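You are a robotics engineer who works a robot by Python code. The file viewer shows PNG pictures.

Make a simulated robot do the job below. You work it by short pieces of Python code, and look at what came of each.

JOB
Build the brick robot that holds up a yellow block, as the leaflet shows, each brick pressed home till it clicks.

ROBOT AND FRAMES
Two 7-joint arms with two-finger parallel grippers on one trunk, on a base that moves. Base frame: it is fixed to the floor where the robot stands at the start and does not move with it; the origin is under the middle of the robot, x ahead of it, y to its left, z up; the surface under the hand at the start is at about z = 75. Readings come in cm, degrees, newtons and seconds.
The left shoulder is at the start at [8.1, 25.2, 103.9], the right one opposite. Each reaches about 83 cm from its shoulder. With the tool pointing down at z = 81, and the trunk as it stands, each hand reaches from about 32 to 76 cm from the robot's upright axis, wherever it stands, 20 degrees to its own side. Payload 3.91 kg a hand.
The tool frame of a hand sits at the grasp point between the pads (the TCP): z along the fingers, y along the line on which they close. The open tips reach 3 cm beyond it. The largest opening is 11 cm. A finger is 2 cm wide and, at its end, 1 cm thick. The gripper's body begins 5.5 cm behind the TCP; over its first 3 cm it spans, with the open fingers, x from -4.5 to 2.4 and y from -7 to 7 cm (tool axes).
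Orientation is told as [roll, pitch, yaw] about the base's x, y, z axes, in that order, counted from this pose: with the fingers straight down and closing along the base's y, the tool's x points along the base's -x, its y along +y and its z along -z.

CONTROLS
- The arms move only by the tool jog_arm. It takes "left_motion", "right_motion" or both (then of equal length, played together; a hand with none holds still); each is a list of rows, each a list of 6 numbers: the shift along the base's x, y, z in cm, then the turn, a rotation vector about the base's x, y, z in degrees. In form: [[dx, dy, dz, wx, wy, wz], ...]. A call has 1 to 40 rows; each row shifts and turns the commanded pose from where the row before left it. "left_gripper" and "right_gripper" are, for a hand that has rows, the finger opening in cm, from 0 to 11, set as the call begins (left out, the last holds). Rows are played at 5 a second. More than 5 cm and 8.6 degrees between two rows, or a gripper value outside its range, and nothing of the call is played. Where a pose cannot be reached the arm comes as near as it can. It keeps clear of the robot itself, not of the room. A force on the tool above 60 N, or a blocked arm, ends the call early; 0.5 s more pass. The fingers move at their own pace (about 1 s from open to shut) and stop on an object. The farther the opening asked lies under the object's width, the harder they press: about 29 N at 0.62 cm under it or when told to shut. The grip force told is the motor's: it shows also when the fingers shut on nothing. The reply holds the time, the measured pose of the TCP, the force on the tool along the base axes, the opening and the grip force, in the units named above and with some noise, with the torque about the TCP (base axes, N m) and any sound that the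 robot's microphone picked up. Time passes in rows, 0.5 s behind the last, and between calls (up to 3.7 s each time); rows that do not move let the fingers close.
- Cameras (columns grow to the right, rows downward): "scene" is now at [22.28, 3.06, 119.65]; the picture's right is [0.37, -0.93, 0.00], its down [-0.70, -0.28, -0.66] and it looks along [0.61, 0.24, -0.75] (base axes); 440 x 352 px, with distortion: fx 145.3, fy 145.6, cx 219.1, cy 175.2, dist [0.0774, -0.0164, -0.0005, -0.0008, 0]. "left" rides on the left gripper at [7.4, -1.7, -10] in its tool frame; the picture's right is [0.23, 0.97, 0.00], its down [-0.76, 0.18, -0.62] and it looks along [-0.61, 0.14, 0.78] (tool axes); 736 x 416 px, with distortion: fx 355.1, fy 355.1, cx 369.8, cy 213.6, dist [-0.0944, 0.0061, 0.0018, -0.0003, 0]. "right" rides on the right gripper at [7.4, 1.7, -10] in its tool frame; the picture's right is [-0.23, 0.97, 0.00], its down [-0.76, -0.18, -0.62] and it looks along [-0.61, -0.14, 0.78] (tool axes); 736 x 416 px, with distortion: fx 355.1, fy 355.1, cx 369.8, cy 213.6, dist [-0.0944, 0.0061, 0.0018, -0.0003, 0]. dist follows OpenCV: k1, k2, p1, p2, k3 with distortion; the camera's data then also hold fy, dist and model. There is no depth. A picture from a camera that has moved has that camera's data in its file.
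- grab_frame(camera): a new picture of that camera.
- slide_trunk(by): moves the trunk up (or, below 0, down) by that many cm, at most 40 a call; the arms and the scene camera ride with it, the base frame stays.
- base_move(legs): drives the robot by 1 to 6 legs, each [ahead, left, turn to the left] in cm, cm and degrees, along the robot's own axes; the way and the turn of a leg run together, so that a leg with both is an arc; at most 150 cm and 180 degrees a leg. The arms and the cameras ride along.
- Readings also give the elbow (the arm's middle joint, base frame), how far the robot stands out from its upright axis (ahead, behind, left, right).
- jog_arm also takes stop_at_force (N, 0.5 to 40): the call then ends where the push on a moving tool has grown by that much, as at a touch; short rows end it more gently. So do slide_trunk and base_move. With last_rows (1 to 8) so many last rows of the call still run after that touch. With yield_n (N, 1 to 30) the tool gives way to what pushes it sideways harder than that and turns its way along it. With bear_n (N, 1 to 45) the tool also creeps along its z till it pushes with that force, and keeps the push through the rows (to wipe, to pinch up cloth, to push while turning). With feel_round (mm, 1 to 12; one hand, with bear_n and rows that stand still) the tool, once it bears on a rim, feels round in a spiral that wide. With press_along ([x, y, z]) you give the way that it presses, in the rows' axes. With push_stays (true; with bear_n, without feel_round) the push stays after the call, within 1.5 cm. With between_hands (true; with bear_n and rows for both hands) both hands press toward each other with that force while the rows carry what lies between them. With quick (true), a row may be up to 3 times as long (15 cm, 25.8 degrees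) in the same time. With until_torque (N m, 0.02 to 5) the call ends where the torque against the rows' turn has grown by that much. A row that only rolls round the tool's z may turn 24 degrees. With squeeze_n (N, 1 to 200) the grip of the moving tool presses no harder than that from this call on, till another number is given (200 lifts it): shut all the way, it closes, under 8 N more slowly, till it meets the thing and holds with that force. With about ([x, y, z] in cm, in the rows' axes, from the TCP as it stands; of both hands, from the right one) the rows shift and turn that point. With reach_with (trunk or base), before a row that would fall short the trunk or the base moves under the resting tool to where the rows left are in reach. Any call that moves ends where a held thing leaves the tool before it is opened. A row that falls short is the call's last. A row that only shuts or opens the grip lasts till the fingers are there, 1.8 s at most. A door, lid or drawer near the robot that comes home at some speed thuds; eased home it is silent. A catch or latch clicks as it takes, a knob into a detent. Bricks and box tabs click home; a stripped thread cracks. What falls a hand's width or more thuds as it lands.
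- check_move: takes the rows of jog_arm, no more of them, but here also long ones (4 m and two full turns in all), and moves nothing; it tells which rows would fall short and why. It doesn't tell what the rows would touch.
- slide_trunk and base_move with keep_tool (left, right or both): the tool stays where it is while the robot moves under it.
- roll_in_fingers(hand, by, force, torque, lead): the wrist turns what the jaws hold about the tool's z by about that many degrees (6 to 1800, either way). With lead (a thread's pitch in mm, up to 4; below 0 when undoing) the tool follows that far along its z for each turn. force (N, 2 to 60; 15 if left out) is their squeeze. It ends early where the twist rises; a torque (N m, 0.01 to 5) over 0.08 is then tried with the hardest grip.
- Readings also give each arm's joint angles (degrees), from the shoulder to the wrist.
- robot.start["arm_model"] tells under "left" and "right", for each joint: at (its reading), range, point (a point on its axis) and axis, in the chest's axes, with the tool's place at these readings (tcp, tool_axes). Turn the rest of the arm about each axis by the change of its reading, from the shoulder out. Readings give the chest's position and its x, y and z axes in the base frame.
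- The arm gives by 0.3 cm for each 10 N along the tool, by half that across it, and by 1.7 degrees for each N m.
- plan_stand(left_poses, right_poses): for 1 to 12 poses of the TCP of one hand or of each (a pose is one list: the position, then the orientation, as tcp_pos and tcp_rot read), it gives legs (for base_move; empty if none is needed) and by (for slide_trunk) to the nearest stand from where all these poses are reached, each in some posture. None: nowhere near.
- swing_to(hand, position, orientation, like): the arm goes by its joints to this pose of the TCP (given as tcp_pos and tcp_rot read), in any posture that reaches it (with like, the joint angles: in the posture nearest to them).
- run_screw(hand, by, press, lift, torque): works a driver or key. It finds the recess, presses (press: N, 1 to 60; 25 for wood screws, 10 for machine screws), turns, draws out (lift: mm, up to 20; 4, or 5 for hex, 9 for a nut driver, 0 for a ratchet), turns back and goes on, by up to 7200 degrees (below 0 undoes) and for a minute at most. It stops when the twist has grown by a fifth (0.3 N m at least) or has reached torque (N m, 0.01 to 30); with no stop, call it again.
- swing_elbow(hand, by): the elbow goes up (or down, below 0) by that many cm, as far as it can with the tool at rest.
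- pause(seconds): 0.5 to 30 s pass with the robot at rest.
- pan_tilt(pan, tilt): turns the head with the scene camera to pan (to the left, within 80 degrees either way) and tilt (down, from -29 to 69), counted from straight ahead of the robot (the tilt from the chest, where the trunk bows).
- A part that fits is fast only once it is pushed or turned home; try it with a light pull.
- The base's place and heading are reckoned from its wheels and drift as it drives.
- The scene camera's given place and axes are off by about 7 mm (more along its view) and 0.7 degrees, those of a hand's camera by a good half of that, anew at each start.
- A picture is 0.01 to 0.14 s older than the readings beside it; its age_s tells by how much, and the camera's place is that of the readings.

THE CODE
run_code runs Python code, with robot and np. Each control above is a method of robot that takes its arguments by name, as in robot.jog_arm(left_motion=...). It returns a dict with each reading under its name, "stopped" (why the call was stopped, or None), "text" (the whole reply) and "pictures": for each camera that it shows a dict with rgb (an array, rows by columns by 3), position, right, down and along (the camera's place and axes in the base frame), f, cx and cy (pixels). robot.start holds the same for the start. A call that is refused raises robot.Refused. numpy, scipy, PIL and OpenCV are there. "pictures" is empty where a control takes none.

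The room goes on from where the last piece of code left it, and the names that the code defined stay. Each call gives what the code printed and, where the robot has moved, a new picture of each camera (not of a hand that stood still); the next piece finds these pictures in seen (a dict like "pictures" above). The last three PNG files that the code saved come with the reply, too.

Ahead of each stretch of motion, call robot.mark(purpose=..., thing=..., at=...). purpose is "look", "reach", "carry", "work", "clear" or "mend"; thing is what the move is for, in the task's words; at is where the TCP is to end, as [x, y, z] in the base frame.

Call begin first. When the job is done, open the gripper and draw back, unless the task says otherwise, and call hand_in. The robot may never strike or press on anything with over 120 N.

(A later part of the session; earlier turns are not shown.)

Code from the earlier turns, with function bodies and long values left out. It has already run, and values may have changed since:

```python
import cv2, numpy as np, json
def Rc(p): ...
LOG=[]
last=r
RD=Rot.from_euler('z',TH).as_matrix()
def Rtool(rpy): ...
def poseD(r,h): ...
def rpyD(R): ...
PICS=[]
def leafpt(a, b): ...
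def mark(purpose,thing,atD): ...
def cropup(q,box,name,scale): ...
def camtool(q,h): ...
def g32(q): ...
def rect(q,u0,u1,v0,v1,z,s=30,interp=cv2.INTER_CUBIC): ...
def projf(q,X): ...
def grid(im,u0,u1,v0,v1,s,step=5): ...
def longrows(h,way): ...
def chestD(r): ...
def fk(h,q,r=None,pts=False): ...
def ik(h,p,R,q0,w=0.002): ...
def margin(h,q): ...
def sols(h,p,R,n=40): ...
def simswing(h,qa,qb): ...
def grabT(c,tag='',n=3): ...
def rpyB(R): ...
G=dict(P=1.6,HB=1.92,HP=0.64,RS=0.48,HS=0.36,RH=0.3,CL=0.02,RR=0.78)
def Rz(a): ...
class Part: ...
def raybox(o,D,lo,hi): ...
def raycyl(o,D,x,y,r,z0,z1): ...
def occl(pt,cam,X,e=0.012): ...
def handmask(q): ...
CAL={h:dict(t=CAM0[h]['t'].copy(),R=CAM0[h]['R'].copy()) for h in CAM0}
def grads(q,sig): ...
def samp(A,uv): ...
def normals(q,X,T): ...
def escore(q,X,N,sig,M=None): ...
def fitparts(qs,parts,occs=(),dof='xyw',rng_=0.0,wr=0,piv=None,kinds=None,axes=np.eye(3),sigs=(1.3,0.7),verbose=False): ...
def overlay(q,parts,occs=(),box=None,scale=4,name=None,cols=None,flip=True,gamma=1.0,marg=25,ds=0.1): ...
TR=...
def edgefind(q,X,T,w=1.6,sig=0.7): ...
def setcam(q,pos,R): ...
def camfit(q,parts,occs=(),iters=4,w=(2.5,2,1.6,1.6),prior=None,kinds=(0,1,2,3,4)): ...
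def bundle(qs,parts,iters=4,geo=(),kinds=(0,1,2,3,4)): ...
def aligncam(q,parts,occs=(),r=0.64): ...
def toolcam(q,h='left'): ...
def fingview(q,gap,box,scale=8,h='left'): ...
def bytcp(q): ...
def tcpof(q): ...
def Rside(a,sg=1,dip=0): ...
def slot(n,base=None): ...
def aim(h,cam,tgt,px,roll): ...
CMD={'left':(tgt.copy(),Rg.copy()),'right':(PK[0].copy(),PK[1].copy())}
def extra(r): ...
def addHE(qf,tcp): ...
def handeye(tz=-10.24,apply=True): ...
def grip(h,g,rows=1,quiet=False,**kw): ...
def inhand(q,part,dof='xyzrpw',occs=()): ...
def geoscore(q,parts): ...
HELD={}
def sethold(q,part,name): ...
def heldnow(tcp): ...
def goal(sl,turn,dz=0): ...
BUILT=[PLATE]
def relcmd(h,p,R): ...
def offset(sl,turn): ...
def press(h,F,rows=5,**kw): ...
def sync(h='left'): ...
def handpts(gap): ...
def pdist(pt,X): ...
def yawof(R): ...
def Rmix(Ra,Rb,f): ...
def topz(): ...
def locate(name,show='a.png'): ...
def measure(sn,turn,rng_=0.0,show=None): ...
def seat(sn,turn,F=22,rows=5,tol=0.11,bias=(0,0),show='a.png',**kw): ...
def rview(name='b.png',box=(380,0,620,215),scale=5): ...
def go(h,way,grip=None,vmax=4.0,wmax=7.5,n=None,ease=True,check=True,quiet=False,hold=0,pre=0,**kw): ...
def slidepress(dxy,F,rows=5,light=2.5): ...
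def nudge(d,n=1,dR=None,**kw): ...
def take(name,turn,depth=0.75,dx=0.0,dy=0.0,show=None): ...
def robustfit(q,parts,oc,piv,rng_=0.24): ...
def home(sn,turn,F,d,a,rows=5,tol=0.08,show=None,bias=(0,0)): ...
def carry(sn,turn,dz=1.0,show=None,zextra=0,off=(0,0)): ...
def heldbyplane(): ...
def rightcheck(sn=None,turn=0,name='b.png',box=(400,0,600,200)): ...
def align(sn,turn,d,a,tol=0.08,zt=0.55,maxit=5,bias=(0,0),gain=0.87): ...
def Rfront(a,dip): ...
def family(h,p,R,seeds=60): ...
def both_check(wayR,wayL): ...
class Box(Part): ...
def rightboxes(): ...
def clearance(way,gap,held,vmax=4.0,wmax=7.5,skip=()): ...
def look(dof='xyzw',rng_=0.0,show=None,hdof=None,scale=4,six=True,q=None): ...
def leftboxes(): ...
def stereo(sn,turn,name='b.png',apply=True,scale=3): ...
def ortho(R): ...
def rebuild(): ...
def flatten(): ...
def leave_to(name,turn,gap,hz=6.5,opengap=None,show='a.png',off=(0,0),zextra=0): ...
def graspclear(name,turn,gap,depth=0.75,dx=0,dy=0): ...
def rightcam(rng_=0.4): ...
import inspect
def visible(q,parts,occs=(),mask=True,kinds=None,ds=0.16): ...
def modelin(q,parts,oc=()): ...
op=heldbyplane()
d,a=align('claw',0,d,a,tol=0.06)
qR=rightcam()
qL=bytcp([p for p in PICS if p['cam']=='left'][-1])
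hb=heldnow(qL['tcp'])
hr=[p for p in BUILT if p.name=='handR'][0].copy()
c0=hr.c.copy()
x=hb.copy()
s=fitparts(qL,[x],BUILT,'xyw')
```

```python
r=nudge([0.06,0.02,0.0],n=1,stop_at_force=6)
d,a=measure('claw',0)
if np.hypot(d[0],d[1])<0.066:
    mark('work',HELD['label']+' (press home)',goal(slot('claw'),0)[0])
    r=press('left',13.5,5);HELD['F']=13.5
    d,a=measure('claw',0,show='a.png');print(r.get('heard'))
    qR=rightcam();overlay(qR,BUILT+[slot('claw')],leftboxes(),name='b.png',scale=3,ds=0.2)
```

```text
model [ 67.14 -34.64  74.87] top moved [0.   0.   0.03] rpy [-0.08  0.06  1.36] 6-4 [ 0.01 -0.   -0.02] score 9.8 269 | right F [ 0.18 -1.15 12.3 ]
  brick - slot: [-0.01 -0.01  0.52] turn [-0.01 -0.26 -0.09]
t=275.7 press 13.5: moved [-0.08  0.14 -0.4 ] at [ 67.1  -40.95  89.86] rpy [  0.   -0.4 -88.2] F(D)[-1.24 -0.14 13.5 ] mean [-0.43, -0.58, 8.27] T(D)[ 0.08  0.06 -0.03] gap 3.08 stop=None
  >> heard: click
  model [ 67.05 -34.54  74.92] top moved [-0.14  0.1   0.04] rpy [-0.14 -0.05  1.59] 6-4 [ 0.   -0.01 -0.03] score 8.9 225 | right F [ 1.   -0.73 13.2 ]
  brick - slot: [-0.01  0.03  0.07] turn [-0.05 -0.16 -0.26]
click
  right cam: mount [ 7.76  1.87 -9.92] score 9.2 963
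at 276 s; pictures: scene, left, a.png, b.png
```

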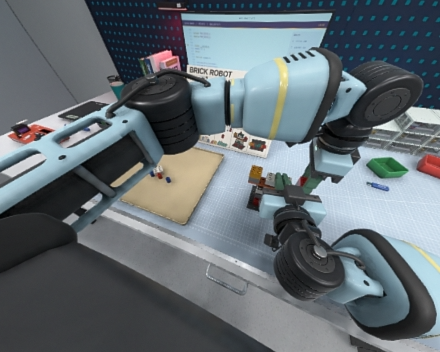

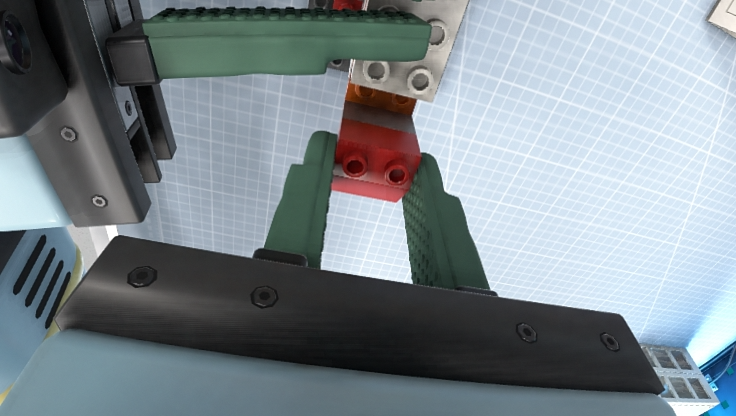

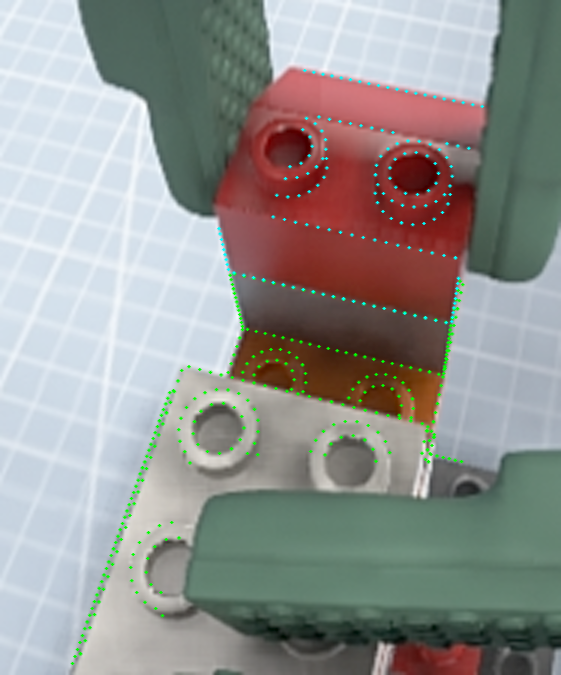

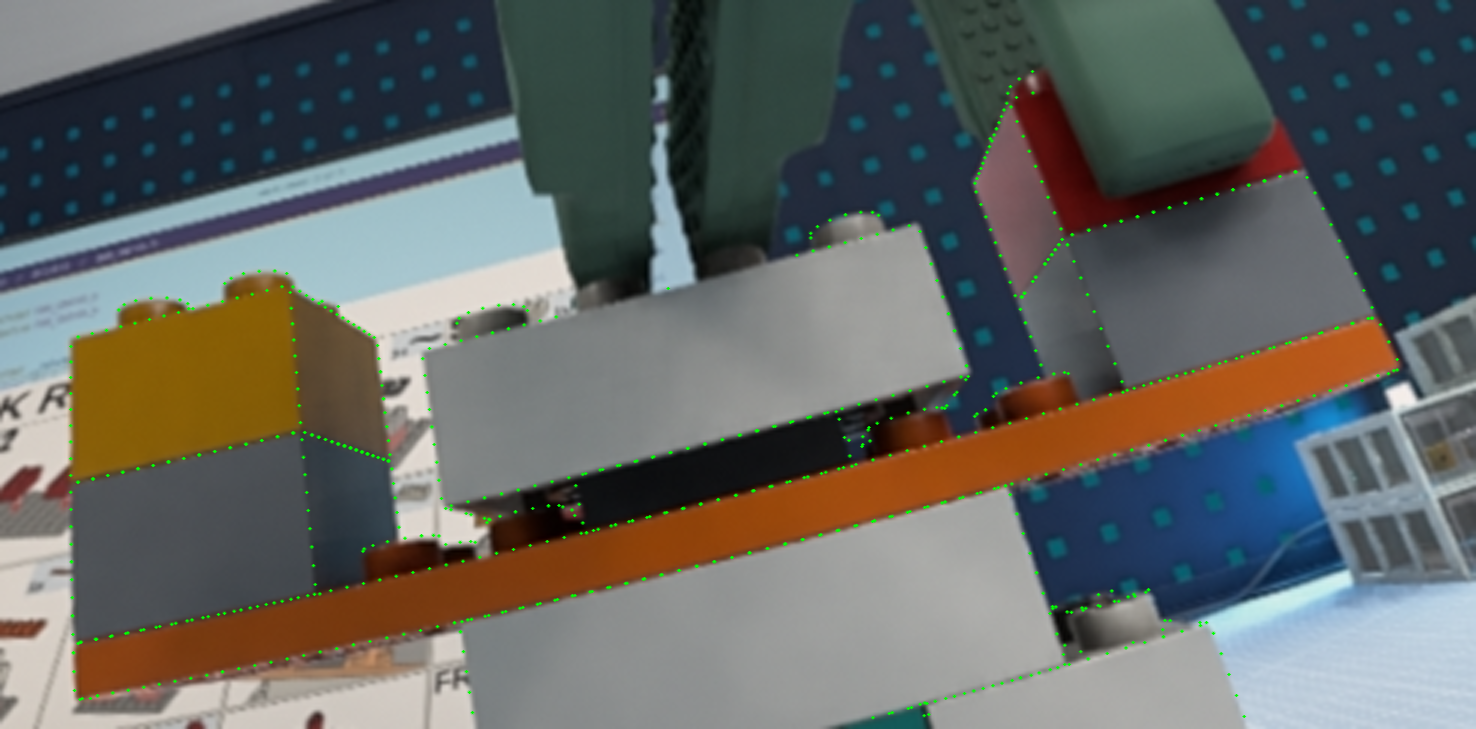

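```python
BUILT.append(slot('claw'));flatten()
for n in('blueA','whiteB','redR','blueB'): print(n,TR[n].c,TR[n].yaw)
tA=TR['whiteB'].yaw-90-TR['blueA'].yaw;print(tA)
print(graspclear('blueA',tA,2.7,0.75,dx=-0.45))
s=leave_to('blueA',tA,2.7,hz=6.5,off=(-0.45,0),zextra=2.0)
sync('right');p0,R0=CMD['right'];SB=np.array([57.9,-36.7,91.4])
mark('clear','jaw (hold the model down)',SB)
CMD['right']=(p0-[0,0,0.65],R0)
go('right',[(p0+[0,0,1.0],R0),(SB,R0)],vmax=1.8)
qR=rightcam(); overlay(qR,BUILT,name='b.png',scale=3,ds=0.2)
```

```text
blueA [62.    9.18 75.34] 0.25531764555411873
whiteB [64.14  7.93 75.34] 46.08965405299323
redR [62.1   5.75 75.34] 0.2553176455541496
blueB [61.71  1.75 75.34] 0.25531764555415526
-44.16566359256089
{'whiteB': np.float64(0.28), 'blueA': np.float64(0.67), 'redR': np.float64(1.14)}
clear [0.6 0.6 0.8 1.7 2.6]
t=278.4 left at [ 67.05 -40.91  94.9 ] rpy [ -0.1  -0.2 -88.1] err [-0.05  0.04 -0.12] F(D)[-0.02  0.22  0.3 ] gap 4.28 grip 0.1 elbow z 109.09
clear [ 1.7  1.8  2.1  2.3  3.3  4.2  5.   7.3 10.2 12.2 11.   8.1  6.   4.5  3.3  2.1  1.2]
t=282.3 left at [61.59  9.32 81.78] rpy [  0.1   0.1 -44.2] err [-0.01 -0.09 -0.06] F(D)[-0.17 -0.15 -1.1 ] gap 2.69 grip 0.0 elbow z 102.49
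  tray shift [-0.07  0.04 -0.1 ] score 8.9; blueA own shift [0.02 0.01 0.  ] 0.0 score 6.0 n 93 -> [61.94  9.24 75.25] 0.3
t=283.9 right at [ 57.96 -36.59  91.37] rpy [-169.16   53.2  -145.8 ] err [ 0.06  0.11 -0.03] F(D)[-0.13 -0.06 -0.8 ] gap 0.52 grip 0.0 elbow z 90.78
  right cam: mount [ 7.82  3.74 -9.8 ] score 4.0 63
at 284 s; pictures: scene, right, left, a.png, b.png
```

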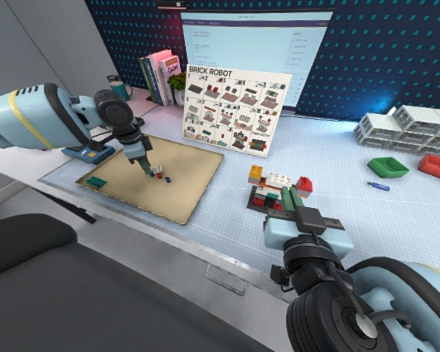

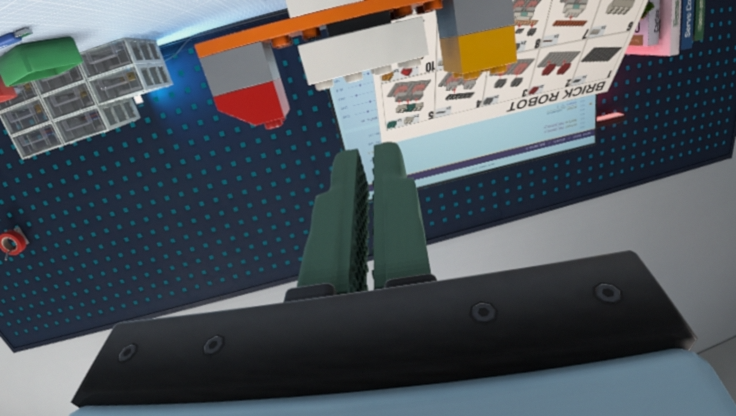

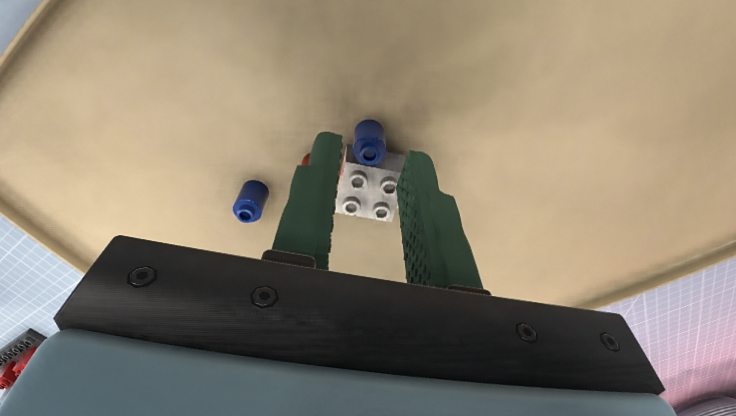

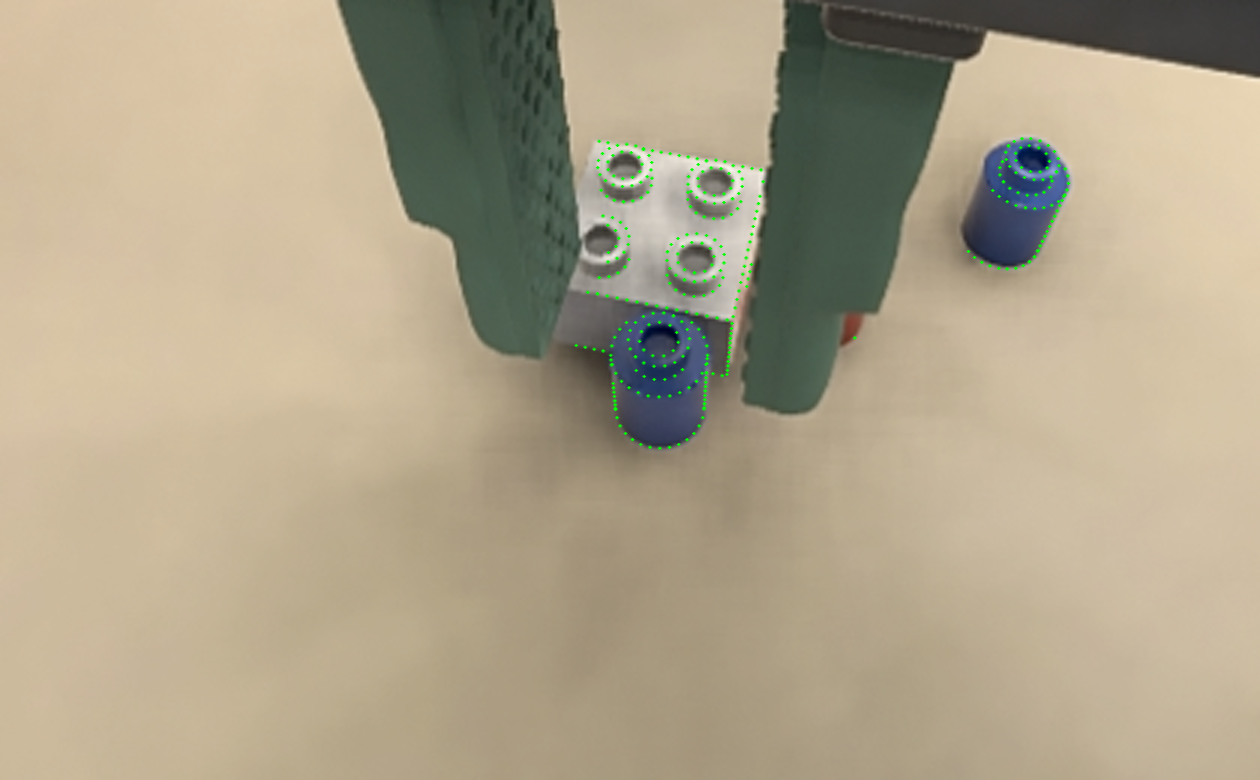

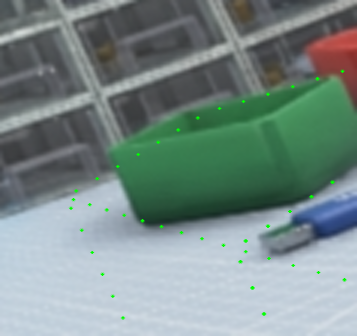

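```python
print(last['text'][:1500])
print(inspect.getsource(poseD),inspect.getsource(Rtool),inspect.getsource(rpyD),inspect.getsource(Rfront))
for r in LOG[-5:]: print(r['right_tcp_rot'],r['right_joint angles'])
q=[p for p in PICS if p['cam']=='right'][-1];print(q['position'],Rc(q),q['tcp'])
```

```text
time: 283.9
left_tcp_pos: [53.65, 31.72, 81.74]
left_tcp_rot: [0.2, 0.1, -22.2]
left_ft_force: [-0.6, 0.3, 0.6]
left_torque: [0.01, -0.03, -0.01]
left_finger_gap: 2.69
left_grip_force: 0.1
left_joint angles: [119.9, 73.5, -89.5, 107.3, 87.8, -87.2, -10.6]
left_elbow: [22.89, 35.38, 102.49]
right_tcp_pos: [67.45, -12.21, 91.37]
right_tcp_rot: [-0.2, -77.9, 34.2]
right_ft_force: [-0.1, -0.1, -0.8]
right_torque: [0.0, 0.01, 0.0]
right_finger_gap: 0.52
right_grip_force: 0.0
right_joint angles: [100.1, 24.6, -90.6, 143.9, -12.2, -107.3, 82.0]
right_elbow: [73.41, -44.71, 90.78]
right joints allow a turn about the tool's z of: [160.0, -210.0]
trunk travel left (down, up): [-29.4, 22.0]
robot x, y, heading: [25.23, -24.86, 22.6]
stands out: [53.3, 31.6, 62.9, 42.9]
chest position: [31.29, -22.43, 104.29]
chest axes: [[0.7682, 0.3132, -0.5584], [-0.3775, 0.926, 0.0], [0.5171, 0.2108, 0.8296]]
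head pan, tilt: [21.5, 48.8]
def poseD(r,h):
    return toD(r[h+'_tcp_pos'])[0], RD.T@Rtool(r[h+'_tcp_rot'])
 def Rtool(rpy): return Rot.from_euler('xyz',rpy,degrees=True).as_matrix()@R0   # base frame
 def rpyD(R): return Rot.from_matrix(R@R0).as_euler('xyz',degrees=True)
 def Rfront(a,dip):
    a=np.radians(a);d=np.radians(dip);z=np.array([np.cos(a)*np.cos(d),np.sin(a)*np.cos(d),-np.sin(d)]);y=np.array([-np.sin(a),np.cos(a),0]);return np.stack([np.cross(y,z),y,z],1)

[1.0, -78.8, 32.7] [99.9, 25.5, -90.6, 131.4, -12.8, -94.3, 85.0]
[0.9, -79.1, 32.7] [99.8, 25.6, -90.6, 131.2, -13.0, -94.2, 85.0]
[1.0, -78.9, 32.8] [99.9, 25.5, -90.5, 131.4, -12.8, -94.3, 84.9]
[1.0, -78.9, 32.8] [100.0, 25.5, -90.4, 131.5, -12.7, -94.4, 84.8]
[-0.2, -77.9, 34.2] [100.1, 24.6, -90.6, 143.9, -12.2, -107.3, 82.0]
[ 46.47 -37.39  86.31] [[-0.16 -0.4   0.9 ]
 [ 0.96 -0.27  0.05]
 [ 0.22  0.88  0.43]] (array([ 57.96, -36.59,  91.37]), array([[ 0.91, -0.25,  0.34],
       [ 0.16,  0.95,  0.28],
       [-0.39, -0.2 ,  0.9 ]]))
at 284 s; pictures: none, as the robot has not moved
```

```python
R0=np.diag([-1.,1.,-1.])
sync('left');sync('right');print(poseD(last,'left'),rpyD(poseD(last,'left')[1]),rpyD(poseD(last,'right')[1]))
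RCT=(CAL['right']['t']+np.array([0.35,0.1,0.1]),CAL['right']['R'])
qR=rightcam(); overlay(qR,BUILT,name='b.png',scale=3,ds=0.2)
s=locate('blueA',None)
print(graspclear('blueA',tA,2.7,0.75,dx=-0.45))
```

```text
(array([61.63,  9.31, 81.74]), array([[-0.72,  0.7 ,  0.  ],
       [ 0.7 ,  0.72,  0.  ],
       [ 0.  ,  0.  , -1.  ]])) [  0.2   0.1 -44.2] [ -0.2 -77.9  12.2]
  right cam: mount [ 7.84  1.89 -9.93] score 9.2 880
  tray shift [-0.03  0.02 -0.02] score 9.2; blueA own shift [ 0. -0.  0.] 0.0 score 6.2 n 91 -> [61.92  9.26 75.23] 0.3
{'whiteB': np.float64(0.28), 'blueA': np.float64(0.67), 'redR': np.float64(1.13)}
at 284 s; pictures: b.png
```

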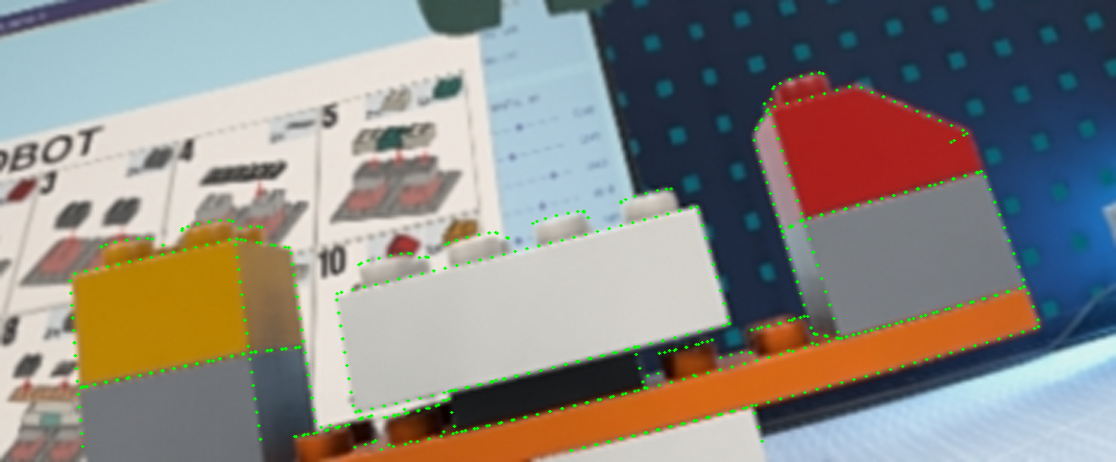

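```python
take('blueA',tA,depth=0.8,dx=-0.48,show='a.png')
op=heldbyplane()
```

```text
t=286.0 left at [61.69  9.33 79.21] rpy [  0.2   0.1 -44.4] err [ 0.19 -0.18  0.18] F(D)[0.39 0.17 0.6 ] gap 2.69 grip 0.1 elbow z 101.61
t=286.8 left grip-> gap 1.46 force 28.9 at [61.65  9.34 79.21] rpy [  0.2  -0.1 -43.7] F(D)[ 0.2  -0.84 -0.3 ] stop=None
  held blueA o [-0.57  0.13  4.22] dz fit -0.23 rel [-44.04   0.1    0.2 ] score 6.7
floor z 75.388 75.395 own 74.991 (np.float64(9.605494061525592), 113) o by plane [-0.33  0.06  3.82] now [-0.57  0.13  4.22]
at 287 s; pictures: scene, left, a.png
```

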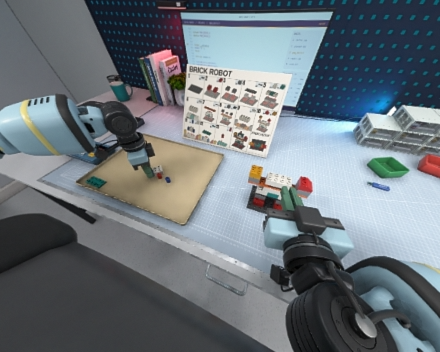

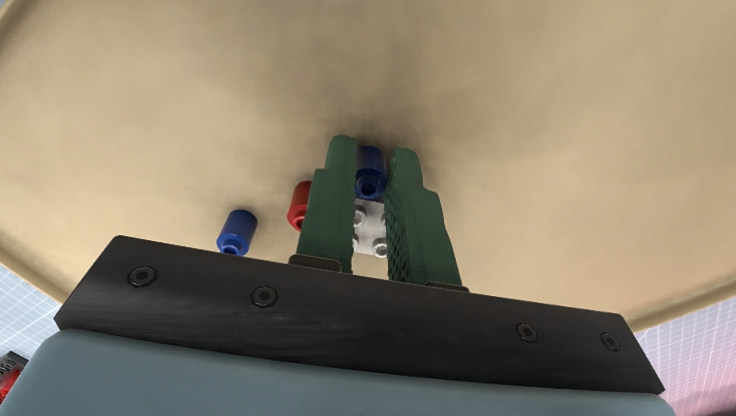

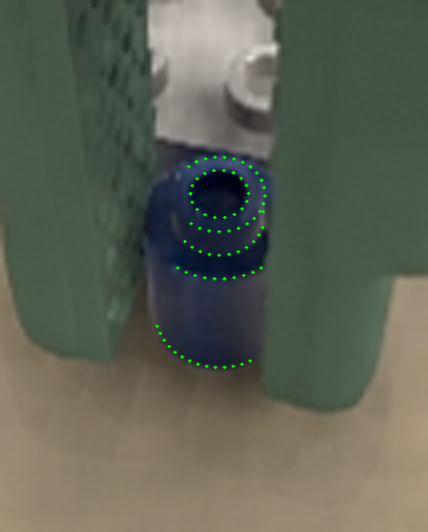

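```python
def carry(sn,turn,dz=1.0,show=None,zextra=0,off=(0,0),away=(0,0),skip0=0):
    sync();flatten();p0,Ra=CMD['left'];sl=slot(sn);hv,Rb=goal(sl,turn,dz);hv=hv+[off[0],off[1],0]
    hang=HELD['o'][2];d=hv-p0;d[2]=0;L=np.linalg.norm(d);d/=L
    zs=max(topz()+hang+1.3+zextra,hv[2]+1.2,83.3)
    z1=max(83.6,min(zs,83.6+0.45*(zs-83.6)))
    way=[(p0+[away[0],away[1],3.0],Ra),(np.r_[(p0+d*min(7,L*0.22))[:2],z1],Rmix(Ra,Rb,0.15)),(np.r_[(hv-d*min(18,L*0.55))[:2],zs+0.4],Rmix(Ra,Rb,0.7)),(np.r_[(hv-d*2.0)[:2],zs],Rb)]
    if zs-hv[2]>2.0: way.append((np.r_[hv[:2],zs-1.2],Rb))
    way.append((hv,Rb))
    c=clearance(way,last['left_finger_gap'],True);print('clear',c.round(1));assert c[2:-2].min()>0.5 and c[skip0:].min()>0.2,'path too near'
    mark('carry',HELD['label'],goal(sl,turn)[0])
    go('left',way)
    return measure(sn,turn,rng_=0.48,show=show)
o1=HELD['o'];HELD['o']=op+(o1-op)*(3.88-op[2])/(o1[2]-op[2]);print(HELD['o'])
tP=-90-tA
d,a=carry('eyeR',tP,dz=1.1,show='a.png',away=(-0.3,0.3),skip0=1)
o0=HELD['o'].copy()
d,a=stereo('eyeR',tP,scale=4)
```

```text
[-0.37  0.07  3.88]
clear [ 0.   0.7  2.8  4.9  6.7  8.3 10.8 14.1 10.4  6.6  2.9  1.6  1.5  1.6  2.4  0.7]
t=290.5 left at [ 66.08 -36.55  91.98] rpy [  0.   -0.1 -88.7] err [-0.12  0.02 -0.1 ] F(D)[-0.67  0.49 -0.5 ] gap 1.46 grip 28.8 elbow z 107.19
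  model [ 66.98 -34.6   74.9 ] top moved [-0.08 -0.05 -0.03] rpy [-0.13  0.08  1.32] 6-4 [-0.01 -0.   -0.02] score 8.2 1176 | right F [0.22 0.02 0.3 ]
  brick - slot: [-0.07  0.07  1.04] turn [ 0.12  0.13 -0.14]
  right cam: mount [ 7.92  2.02 -9.89] score 9.2 883
  stereo: along the left view by 0.058 -> shift [ 0.01 -0.03 -0.05] score 7.2 39 rest [ 0.   -0.03  0.03]
  brick - slot: [-0.06  0.04  0.99] turn [ 0.12  0.13 -0.14]
at 290 s; pictures: scene, left, a.png, b.png
```

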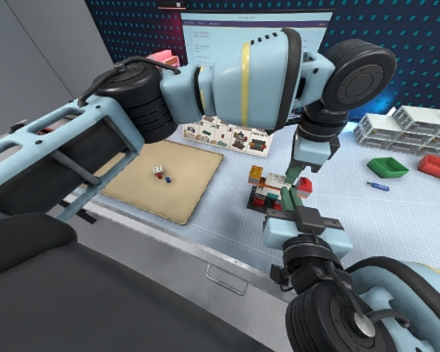

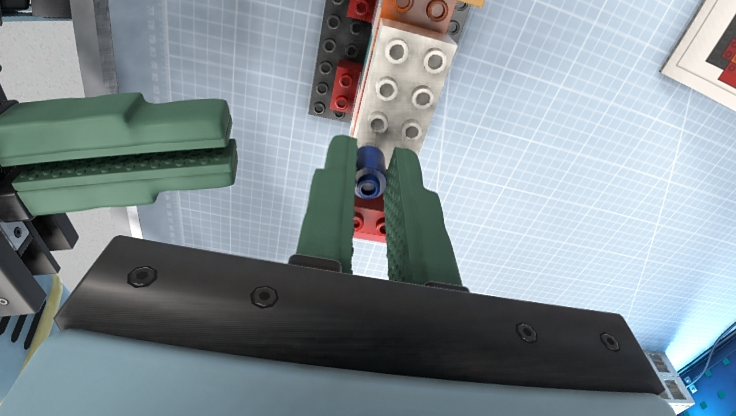

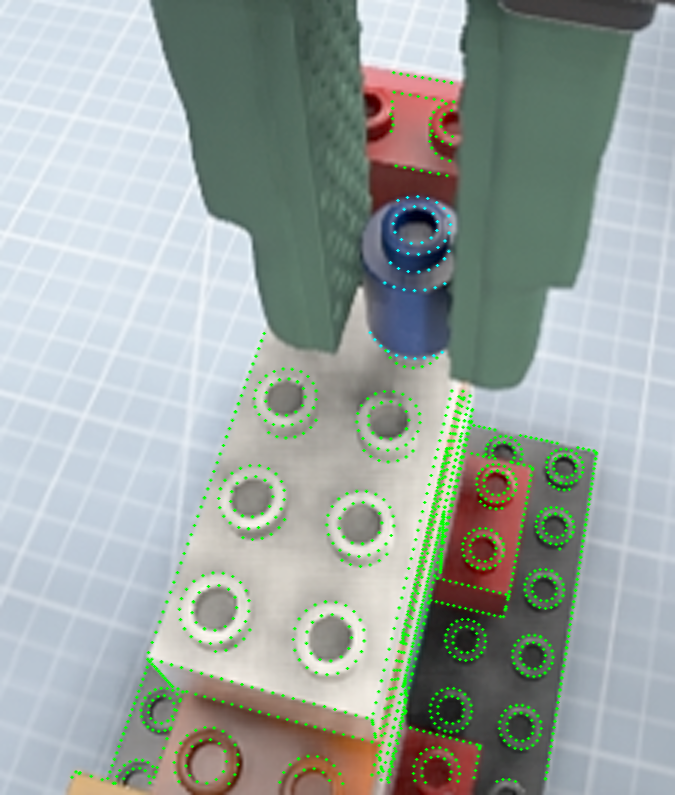

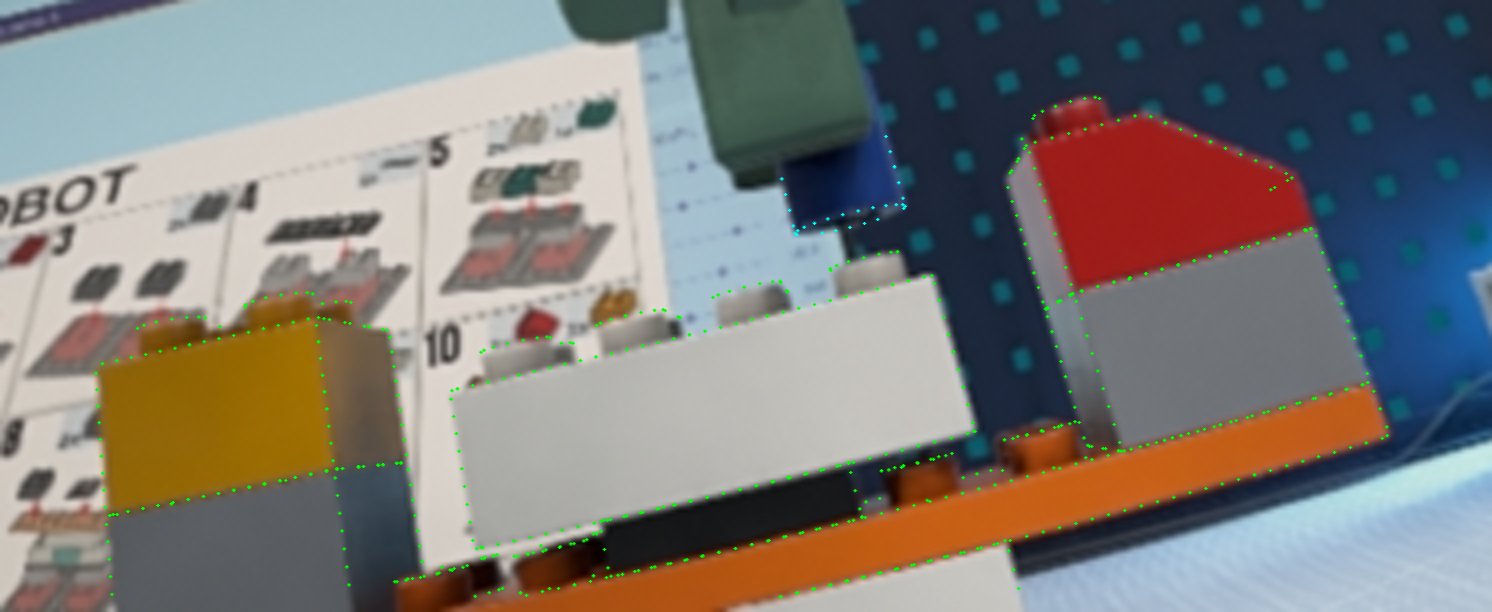

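```python
HELD['o']=HELD['o']*0.75+o0*0.25
d,a=offset(slot('eyeR'),tP)
h,d,a=home('eyeR',tP,6.5,d,a,rows=5,tol=0.06,show='a.png')
print(h)
qR=rightcam();overlay(qR,BUILT+[slot('eyeR')],leftboxes(),name='b.png',scale=4,ds=0.2)
```

```text
brick - slot: [-0.06  0.05  1.  ] turn [ 0.12  0.13 -0.14]
  model [ 66.97 -34.66  74.94] top moved [ 0.01 -0.06  0.04] rpy [-0.12  0.06  1.41] 6-4 [-0.   -0.   -0.02] score 8.3 1189 | right F [0.08 0.72 0.4 ]
  brick - slot: [-0.07  0.04  0.59] turn [ 0.12  0.14 -0.23]
   asked [ 0.06 -0.04 -0.45] [0. 0. 0.] got [-0.   -0.01 -0.42]
  model [ 67.06 -34.55  74.85] top moved [ 0.09  0.11 -0.1 ] rpy [-0.13  0.08  1.37] 6-4 [ 0.   -0.   -0.02] score 8.2 1186 | right F [ 0.32  0.52 -0.4 ]
  brick - slot: [0.03 0.08 0.56] turn [ 0.12  0.12 -0.19]
   asked [ 0.06 -0.04  0.  ] [0. 0. 0.] got [ 0.09  0.04 -0.02]
  model [ 67.01 -34.48  74.98] top moved [-0.06  0.06  0.13] rpy [-0.14  0.08  1.36] 6-4 [ 0.    0.   -0.02] score 8.4 1167 | right F [ 0.28 -0.11 -0.3 ]
  brick - slot: [ 0.07 -0.01  0.55] turn [ 0.13  0.12 -0.18]
   asked [-0.02 -0.07  0.  ] [0. 0. 0.] got [ 0.04 -0.09 -0.01]
  model [ 67.01 -34.57  74.89] top moved [-0.01 -0.08 -0.09] rpy [-0.14 -0.01  1.39] 6-4 [-0.01 -0.   -0.  ] score 8.3 1173 | right F [-0.39 -0.17  0.4 ]
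  brick - slot: [-0.02 -0.04  0.55] turn [ 0.14  0.11 -0.22]
   asked [-0.06  0.01  0.  ] [0. 0. 0.] got [-0.09 -0.04  0.  ]
t=293.8 press 6.5: moved [ 0.11 -0.09 -0.46] at [ 66.24 -36.69  91.06] rpy [  0.1  -0.1 -88.7] F(D)[-0.67  0.49  2.4 ] mean [-0.02, 0.35, 2.6] T(D)[0.02 0.02 0.01] gap 1.46 stop=None
  model [ 67.08 -34.68  74.92] top moved [ 0.08 -0.12  0.03] rpy [-0.1   0.03  1.37] 6-4 [-0.  0. -0.] score 8.3 1185 | right F [-0.5  -0.44  0.5 ]
  brick - slot: [ 0.01 -0.    0.06] turn [ 0.1   0.07 -0.19]
None
  right cam: mount [ 7.91  1.94 -9.8 ] score 9.4 872
at 294 s; pictures: scene, left, a.png, b.png
```

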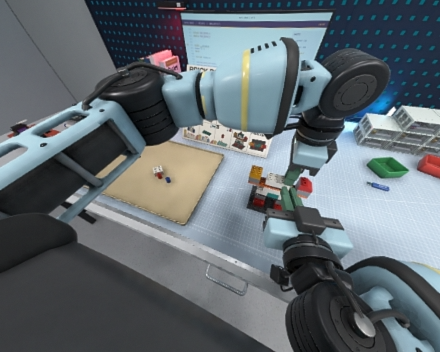

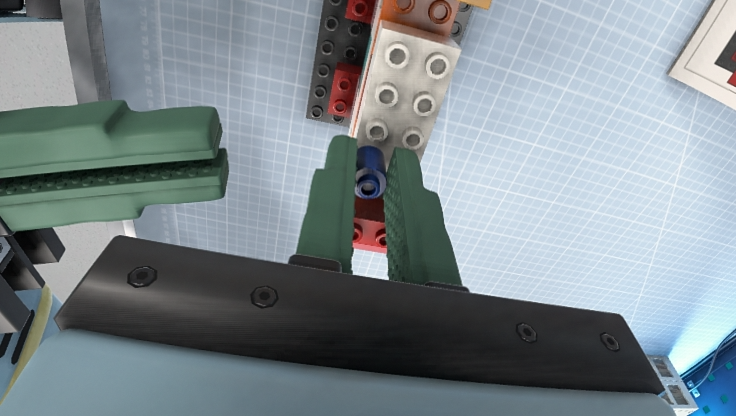

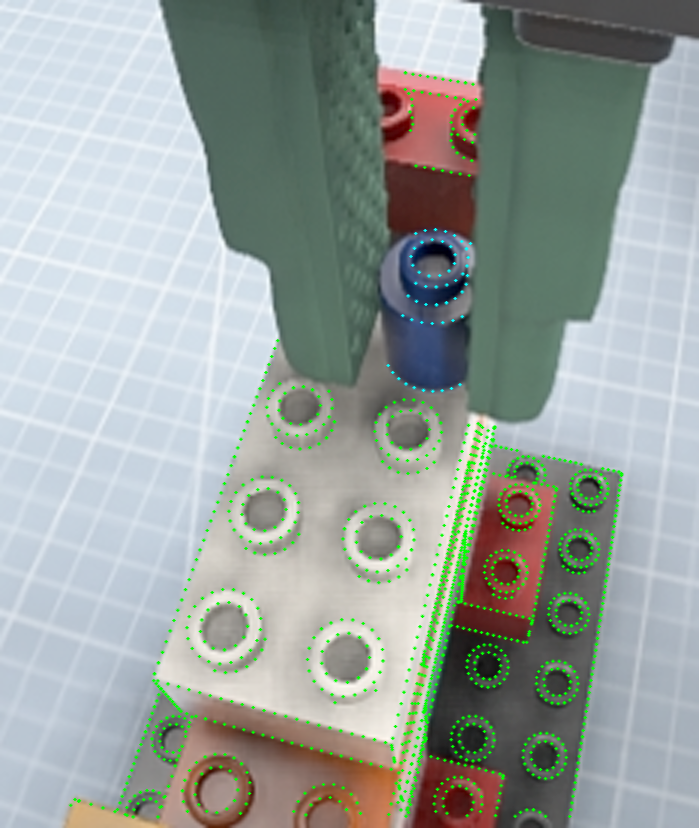

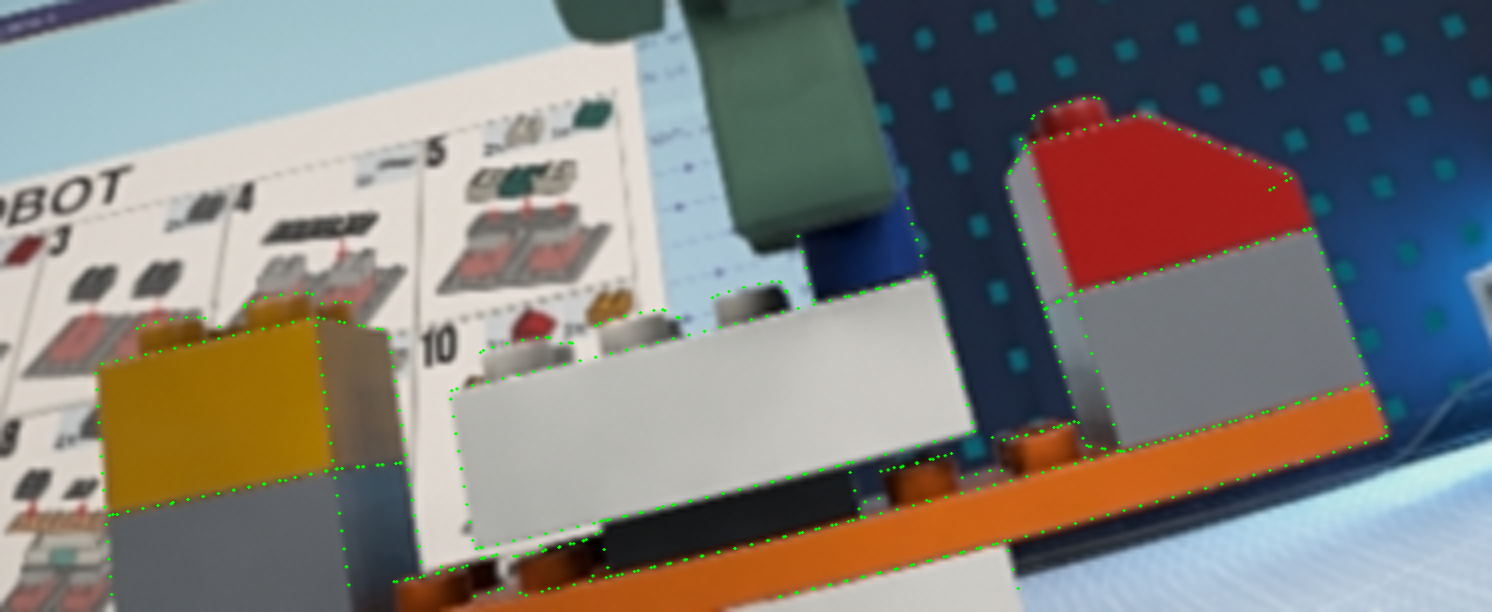

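```python
r=press('left',8,4);HELD['F']=7
d,a=measure('eyeR',tP);print(r.get('heard'))
```

```text
t=294.8 press 8: moved [-0.12  0.23 -0.05] at [ 66.12 -36.46  91.01] rpy [  0.1  -0.1 -88.5] F(D)[-0.24  0.74  8.8 ] mean [-0.21, 0.3, 5.83] T(D)[ 0.06 -0.02  0.  ] gap 1.46 stop=None
  >> heard: click
  model [ 66.95 -34.44  74.93] top moved [-0.11  0.23  0.  ] rpy [-0.05  0.09  1.52] 6-4 [ 0.   -0.   -0.01] score 8.4 1187 | right F [-0.19  0.07 -0.9 ]
  brick - slot: [ 0.01 -0.    0.  ] turn [ 0.05  0.01 -0.15]
click
at 295 s; pictures: scene
```

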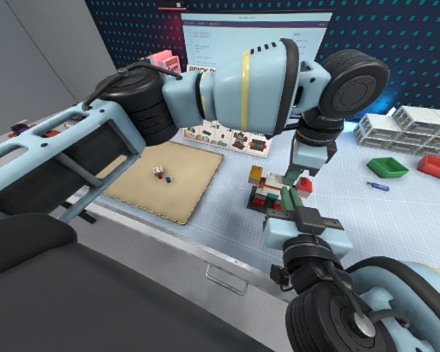

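```python
BUILT.append(slot('eyeR'));flatten()
print(graspclear('whiteB',-180,4.1))
s=leave_to('whiteB',-180,4.1,hz=6.5,zextra=0.3)
```

```text
{'whiteB': np.float64(0.55)}
clear [ 0.8  1.3  1.8  2.9  3.1  3.7  6.2  9.4 11.8  9.3  6.5  4.8  3.4  2.2  1.3]
t=299.8 left at [63.92  7.86 81.74] rpy [   0.1   -0.1 -133.7] err [-0.05 -0.22  0.01] F(D)[ 0.48 -0.95  0.1 ] gap 4.14 grip 0.2 elbow z 101.59
  tray shift [ 0.05 -0.21  0.14] score 8.6; whiteB own shift [-0.  0.  0.] -0.1 score 7.4 n 255 -> [64.1   7.8  75.36] 46.1
at 300 s; pictures: scene, left, a.png
```

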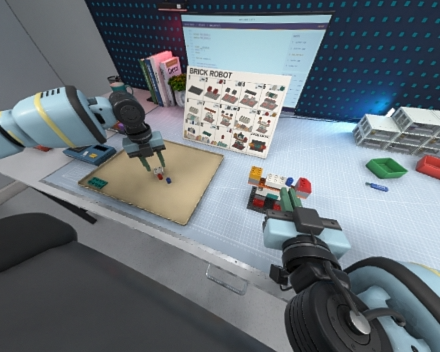

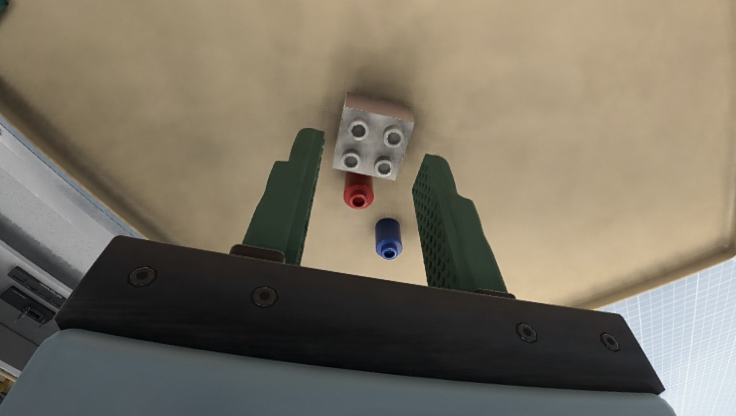

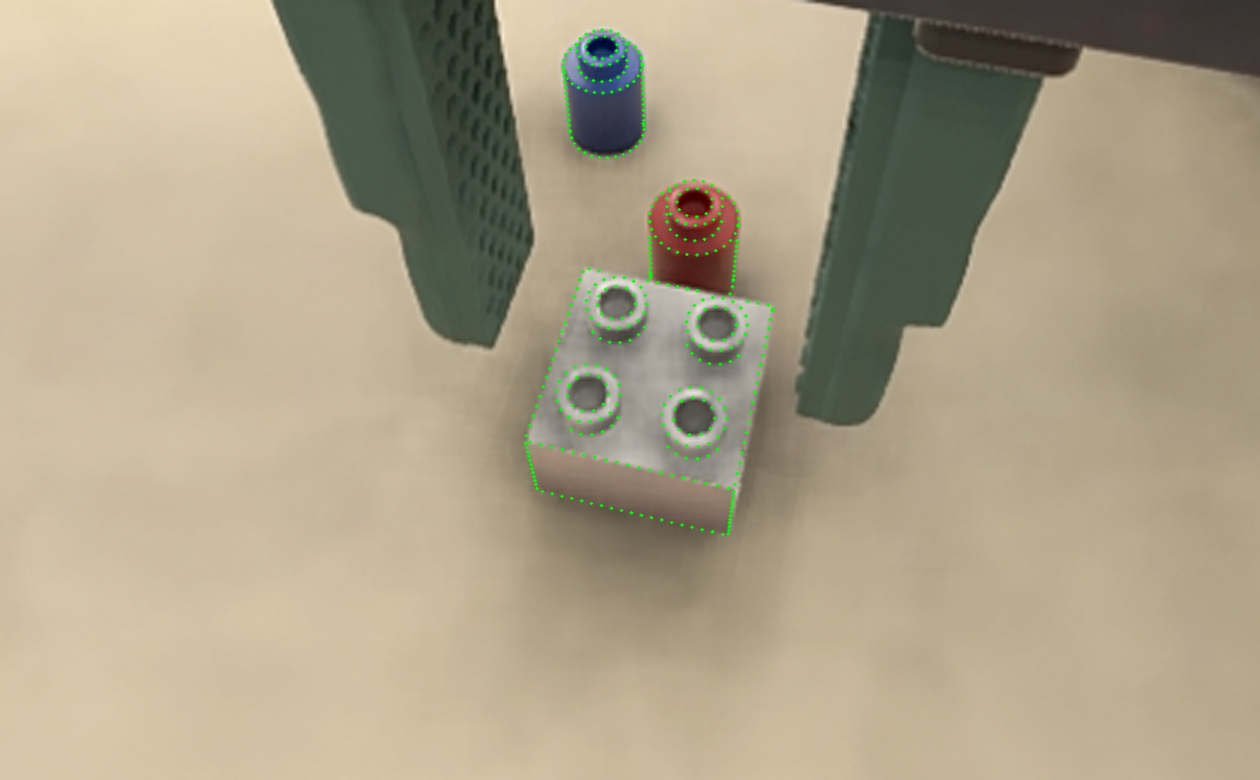

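```python
take('whiteB',-180)
op=heldbyplane()
HELD['o']=(HELD['o']+op)/2
d,a=carry('face',90,dz=1.0,show='a.png',off=(0,0.5),away=(0.4,0.4))
o0=HELD['o'].copy()
d,a=stereo('face',90,scale=4)
```

```text
t=301.2 left at [64.07  7.97 78.95] rpy [  -0.    -0.1 -133.7] err [ 0.05  0.09 -0.16] F(D)[-0.44  0.5  -0.9 ] gap 4.14 grip 0.0 elbow z 100.93
t=301.8 left grip-> gap 3.06 force 28.7 at [64.06  7.97 78.97] rpy [  -0.    -0.1 -133.7] F(D)[-0.89  0.47  0.1 ] stop=None
  held whiteB o [0.05 0.1  3.64] dz fit -0.03 rel [179.85   0.1   -0.  ] score 8.2
floor z 75.258 74.997 own 75.329 (np.float64(9.069504739573574), 96) o by plane [-0.16  0.15  3.97] now [0.05 0.1  3.64]
clear [ 0.9  1.2  2.4  4.4  6.4  8.3 10.7 13.7 10.5  7.   3.7  2.2  2.1  2.   1.   0.6]
t=305.5 left at [ 66.92 -34.02  91.94] rpy [ -0.1   0.1 -88.8] err [ 0.09 -0.15  0.04] F(D)[0.3 0.2 0.6] gap 3.06 grip 29.3 elbow z 106.63
  model [ 66.98 -34.51  74.92] top moved [ 0.05 -0.07 -0.01] rpy [-0.01  0.17  1.5 ] 6-4 [ 0.02 -0.01 -0.03] score 8.6 1095 | right F [0.28 0.43 0.  ]
  brick - slot: [0.03 0.44 1.05] turn [ 0.21 -0.07 -0.2 ]
  right cam: mount [ 7.88  2.12 -9.83] score 9.5 920
  stereo: along the left view by -0.2 -> shift [-0.03  0.1   0.17] score 6.8 106 rest [ 0.   -0.03  0.02]
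  brick - slot: [0.   0.54 1.22] turn [ 0.21 -0.07 -0.2 ]
at 305 s; pictures: scene, left, a.png, b.png
```

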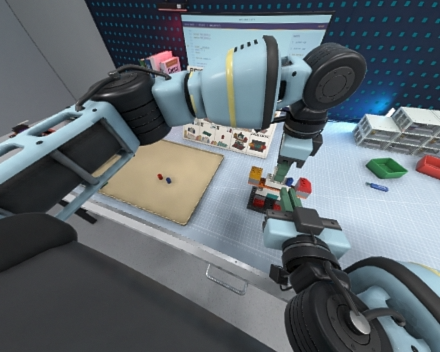

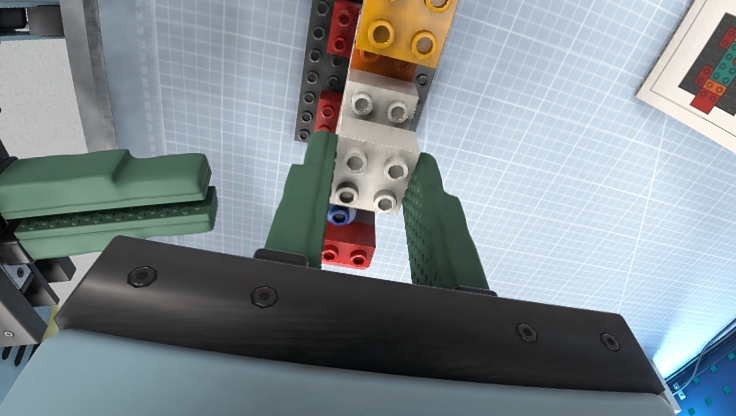

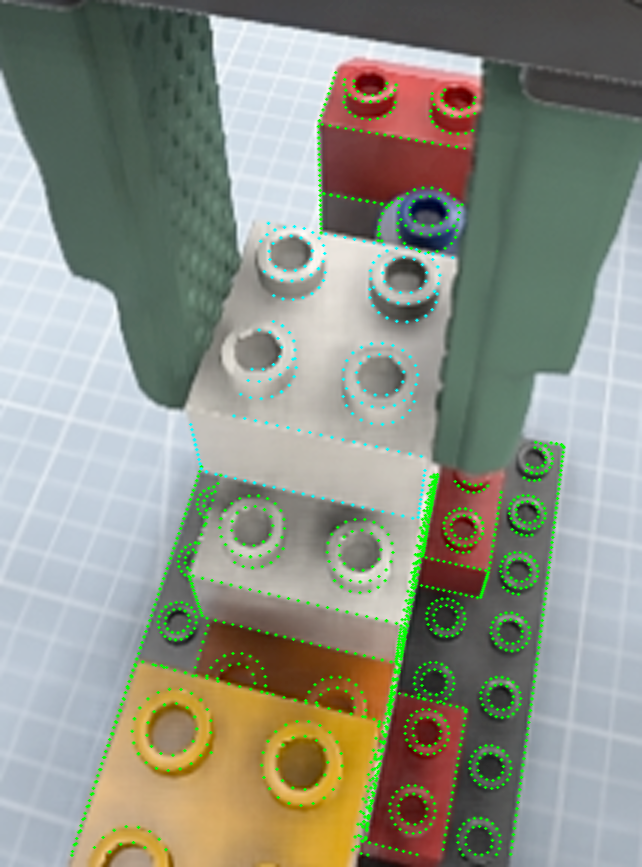

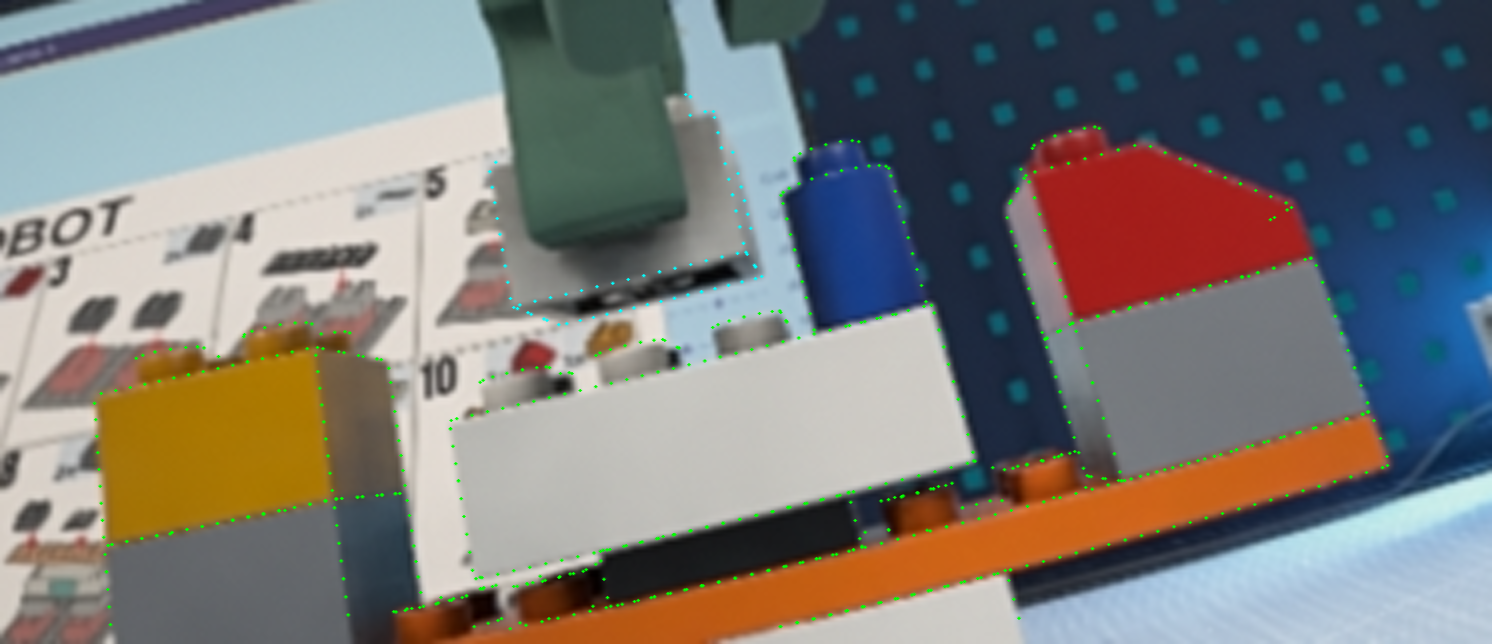

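```python
h,d,a=home('face',90,15,d,a,rows=5,tol=0.062,show='a.png',bias=(0,0.01))
print(h)
qR=rightcam();overlay(qR,BUILT+[slot('face')],leftboxes(),name='b.png',scale=4,ds=0.2)
```

```text
model [ 66.96 -34.61  74.9 ] top moved [-0.04 -0.12 -0.03] rpy [0.09 0.05 1.49] 6-4 [ 0.   -0.01 -0.01] score 9.1 1098 | right F [-0.24  0.21  0.4 ]
  brick - slot: [-0.04  0.13  0.59] turn [ 0.32 -0.14 -0.41]
   asked [-0.   -0.46 -0.67] [0. 0. 0.] got [-0.04 -0.41 -0.63]
  model [ 66.89 -34.6   74.89] top moved [-0.08  0.02 -0.01] rpy [0.01 0.01 1.44] 6-4 [-0.  0.  0.] score 9.3 1080 | right F [-0.31  0.56 -0.2 ]
  brick - slot: [-0.    0.05  0.58] turn [ 0.29 -0.1  -0.45]
   asked [ 0.04 -0.11  0.  ] [0. 0. 0.] got [ 0.04 -0.08 -0.01]
t=308.0 press 15: moved [ 0.11  0.03 -0.43] at [ 66.89 -34.57  90.84] rpy [  0.2   0.  -88.9] F(D)[ 0.04  0.63 13.5 ] mean [-0.5, 0.49, 9.6] T(D)[ 0.05 -0.01  0.03] gap 3.06 stop=None
  >> heard: click
  model [ 66.97 -34.57  75.01] top moved [0.1  0.04 0.12] rpy [-0.04  0.1   1.31] 6-4 [ 0.01 -0.   -0.02] score 9.1 1076 | right F [-0.37  0.15  0.  ]
  brick - slot: [0.01 0.03 0.03] turn [ 0.15 -0.29 -0.3 ]
click
  right cam: mount [ 7.85  2.16 -9.87] score 9.4 901
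at 308 s; pictures: scene, left, a.png, b.png
```

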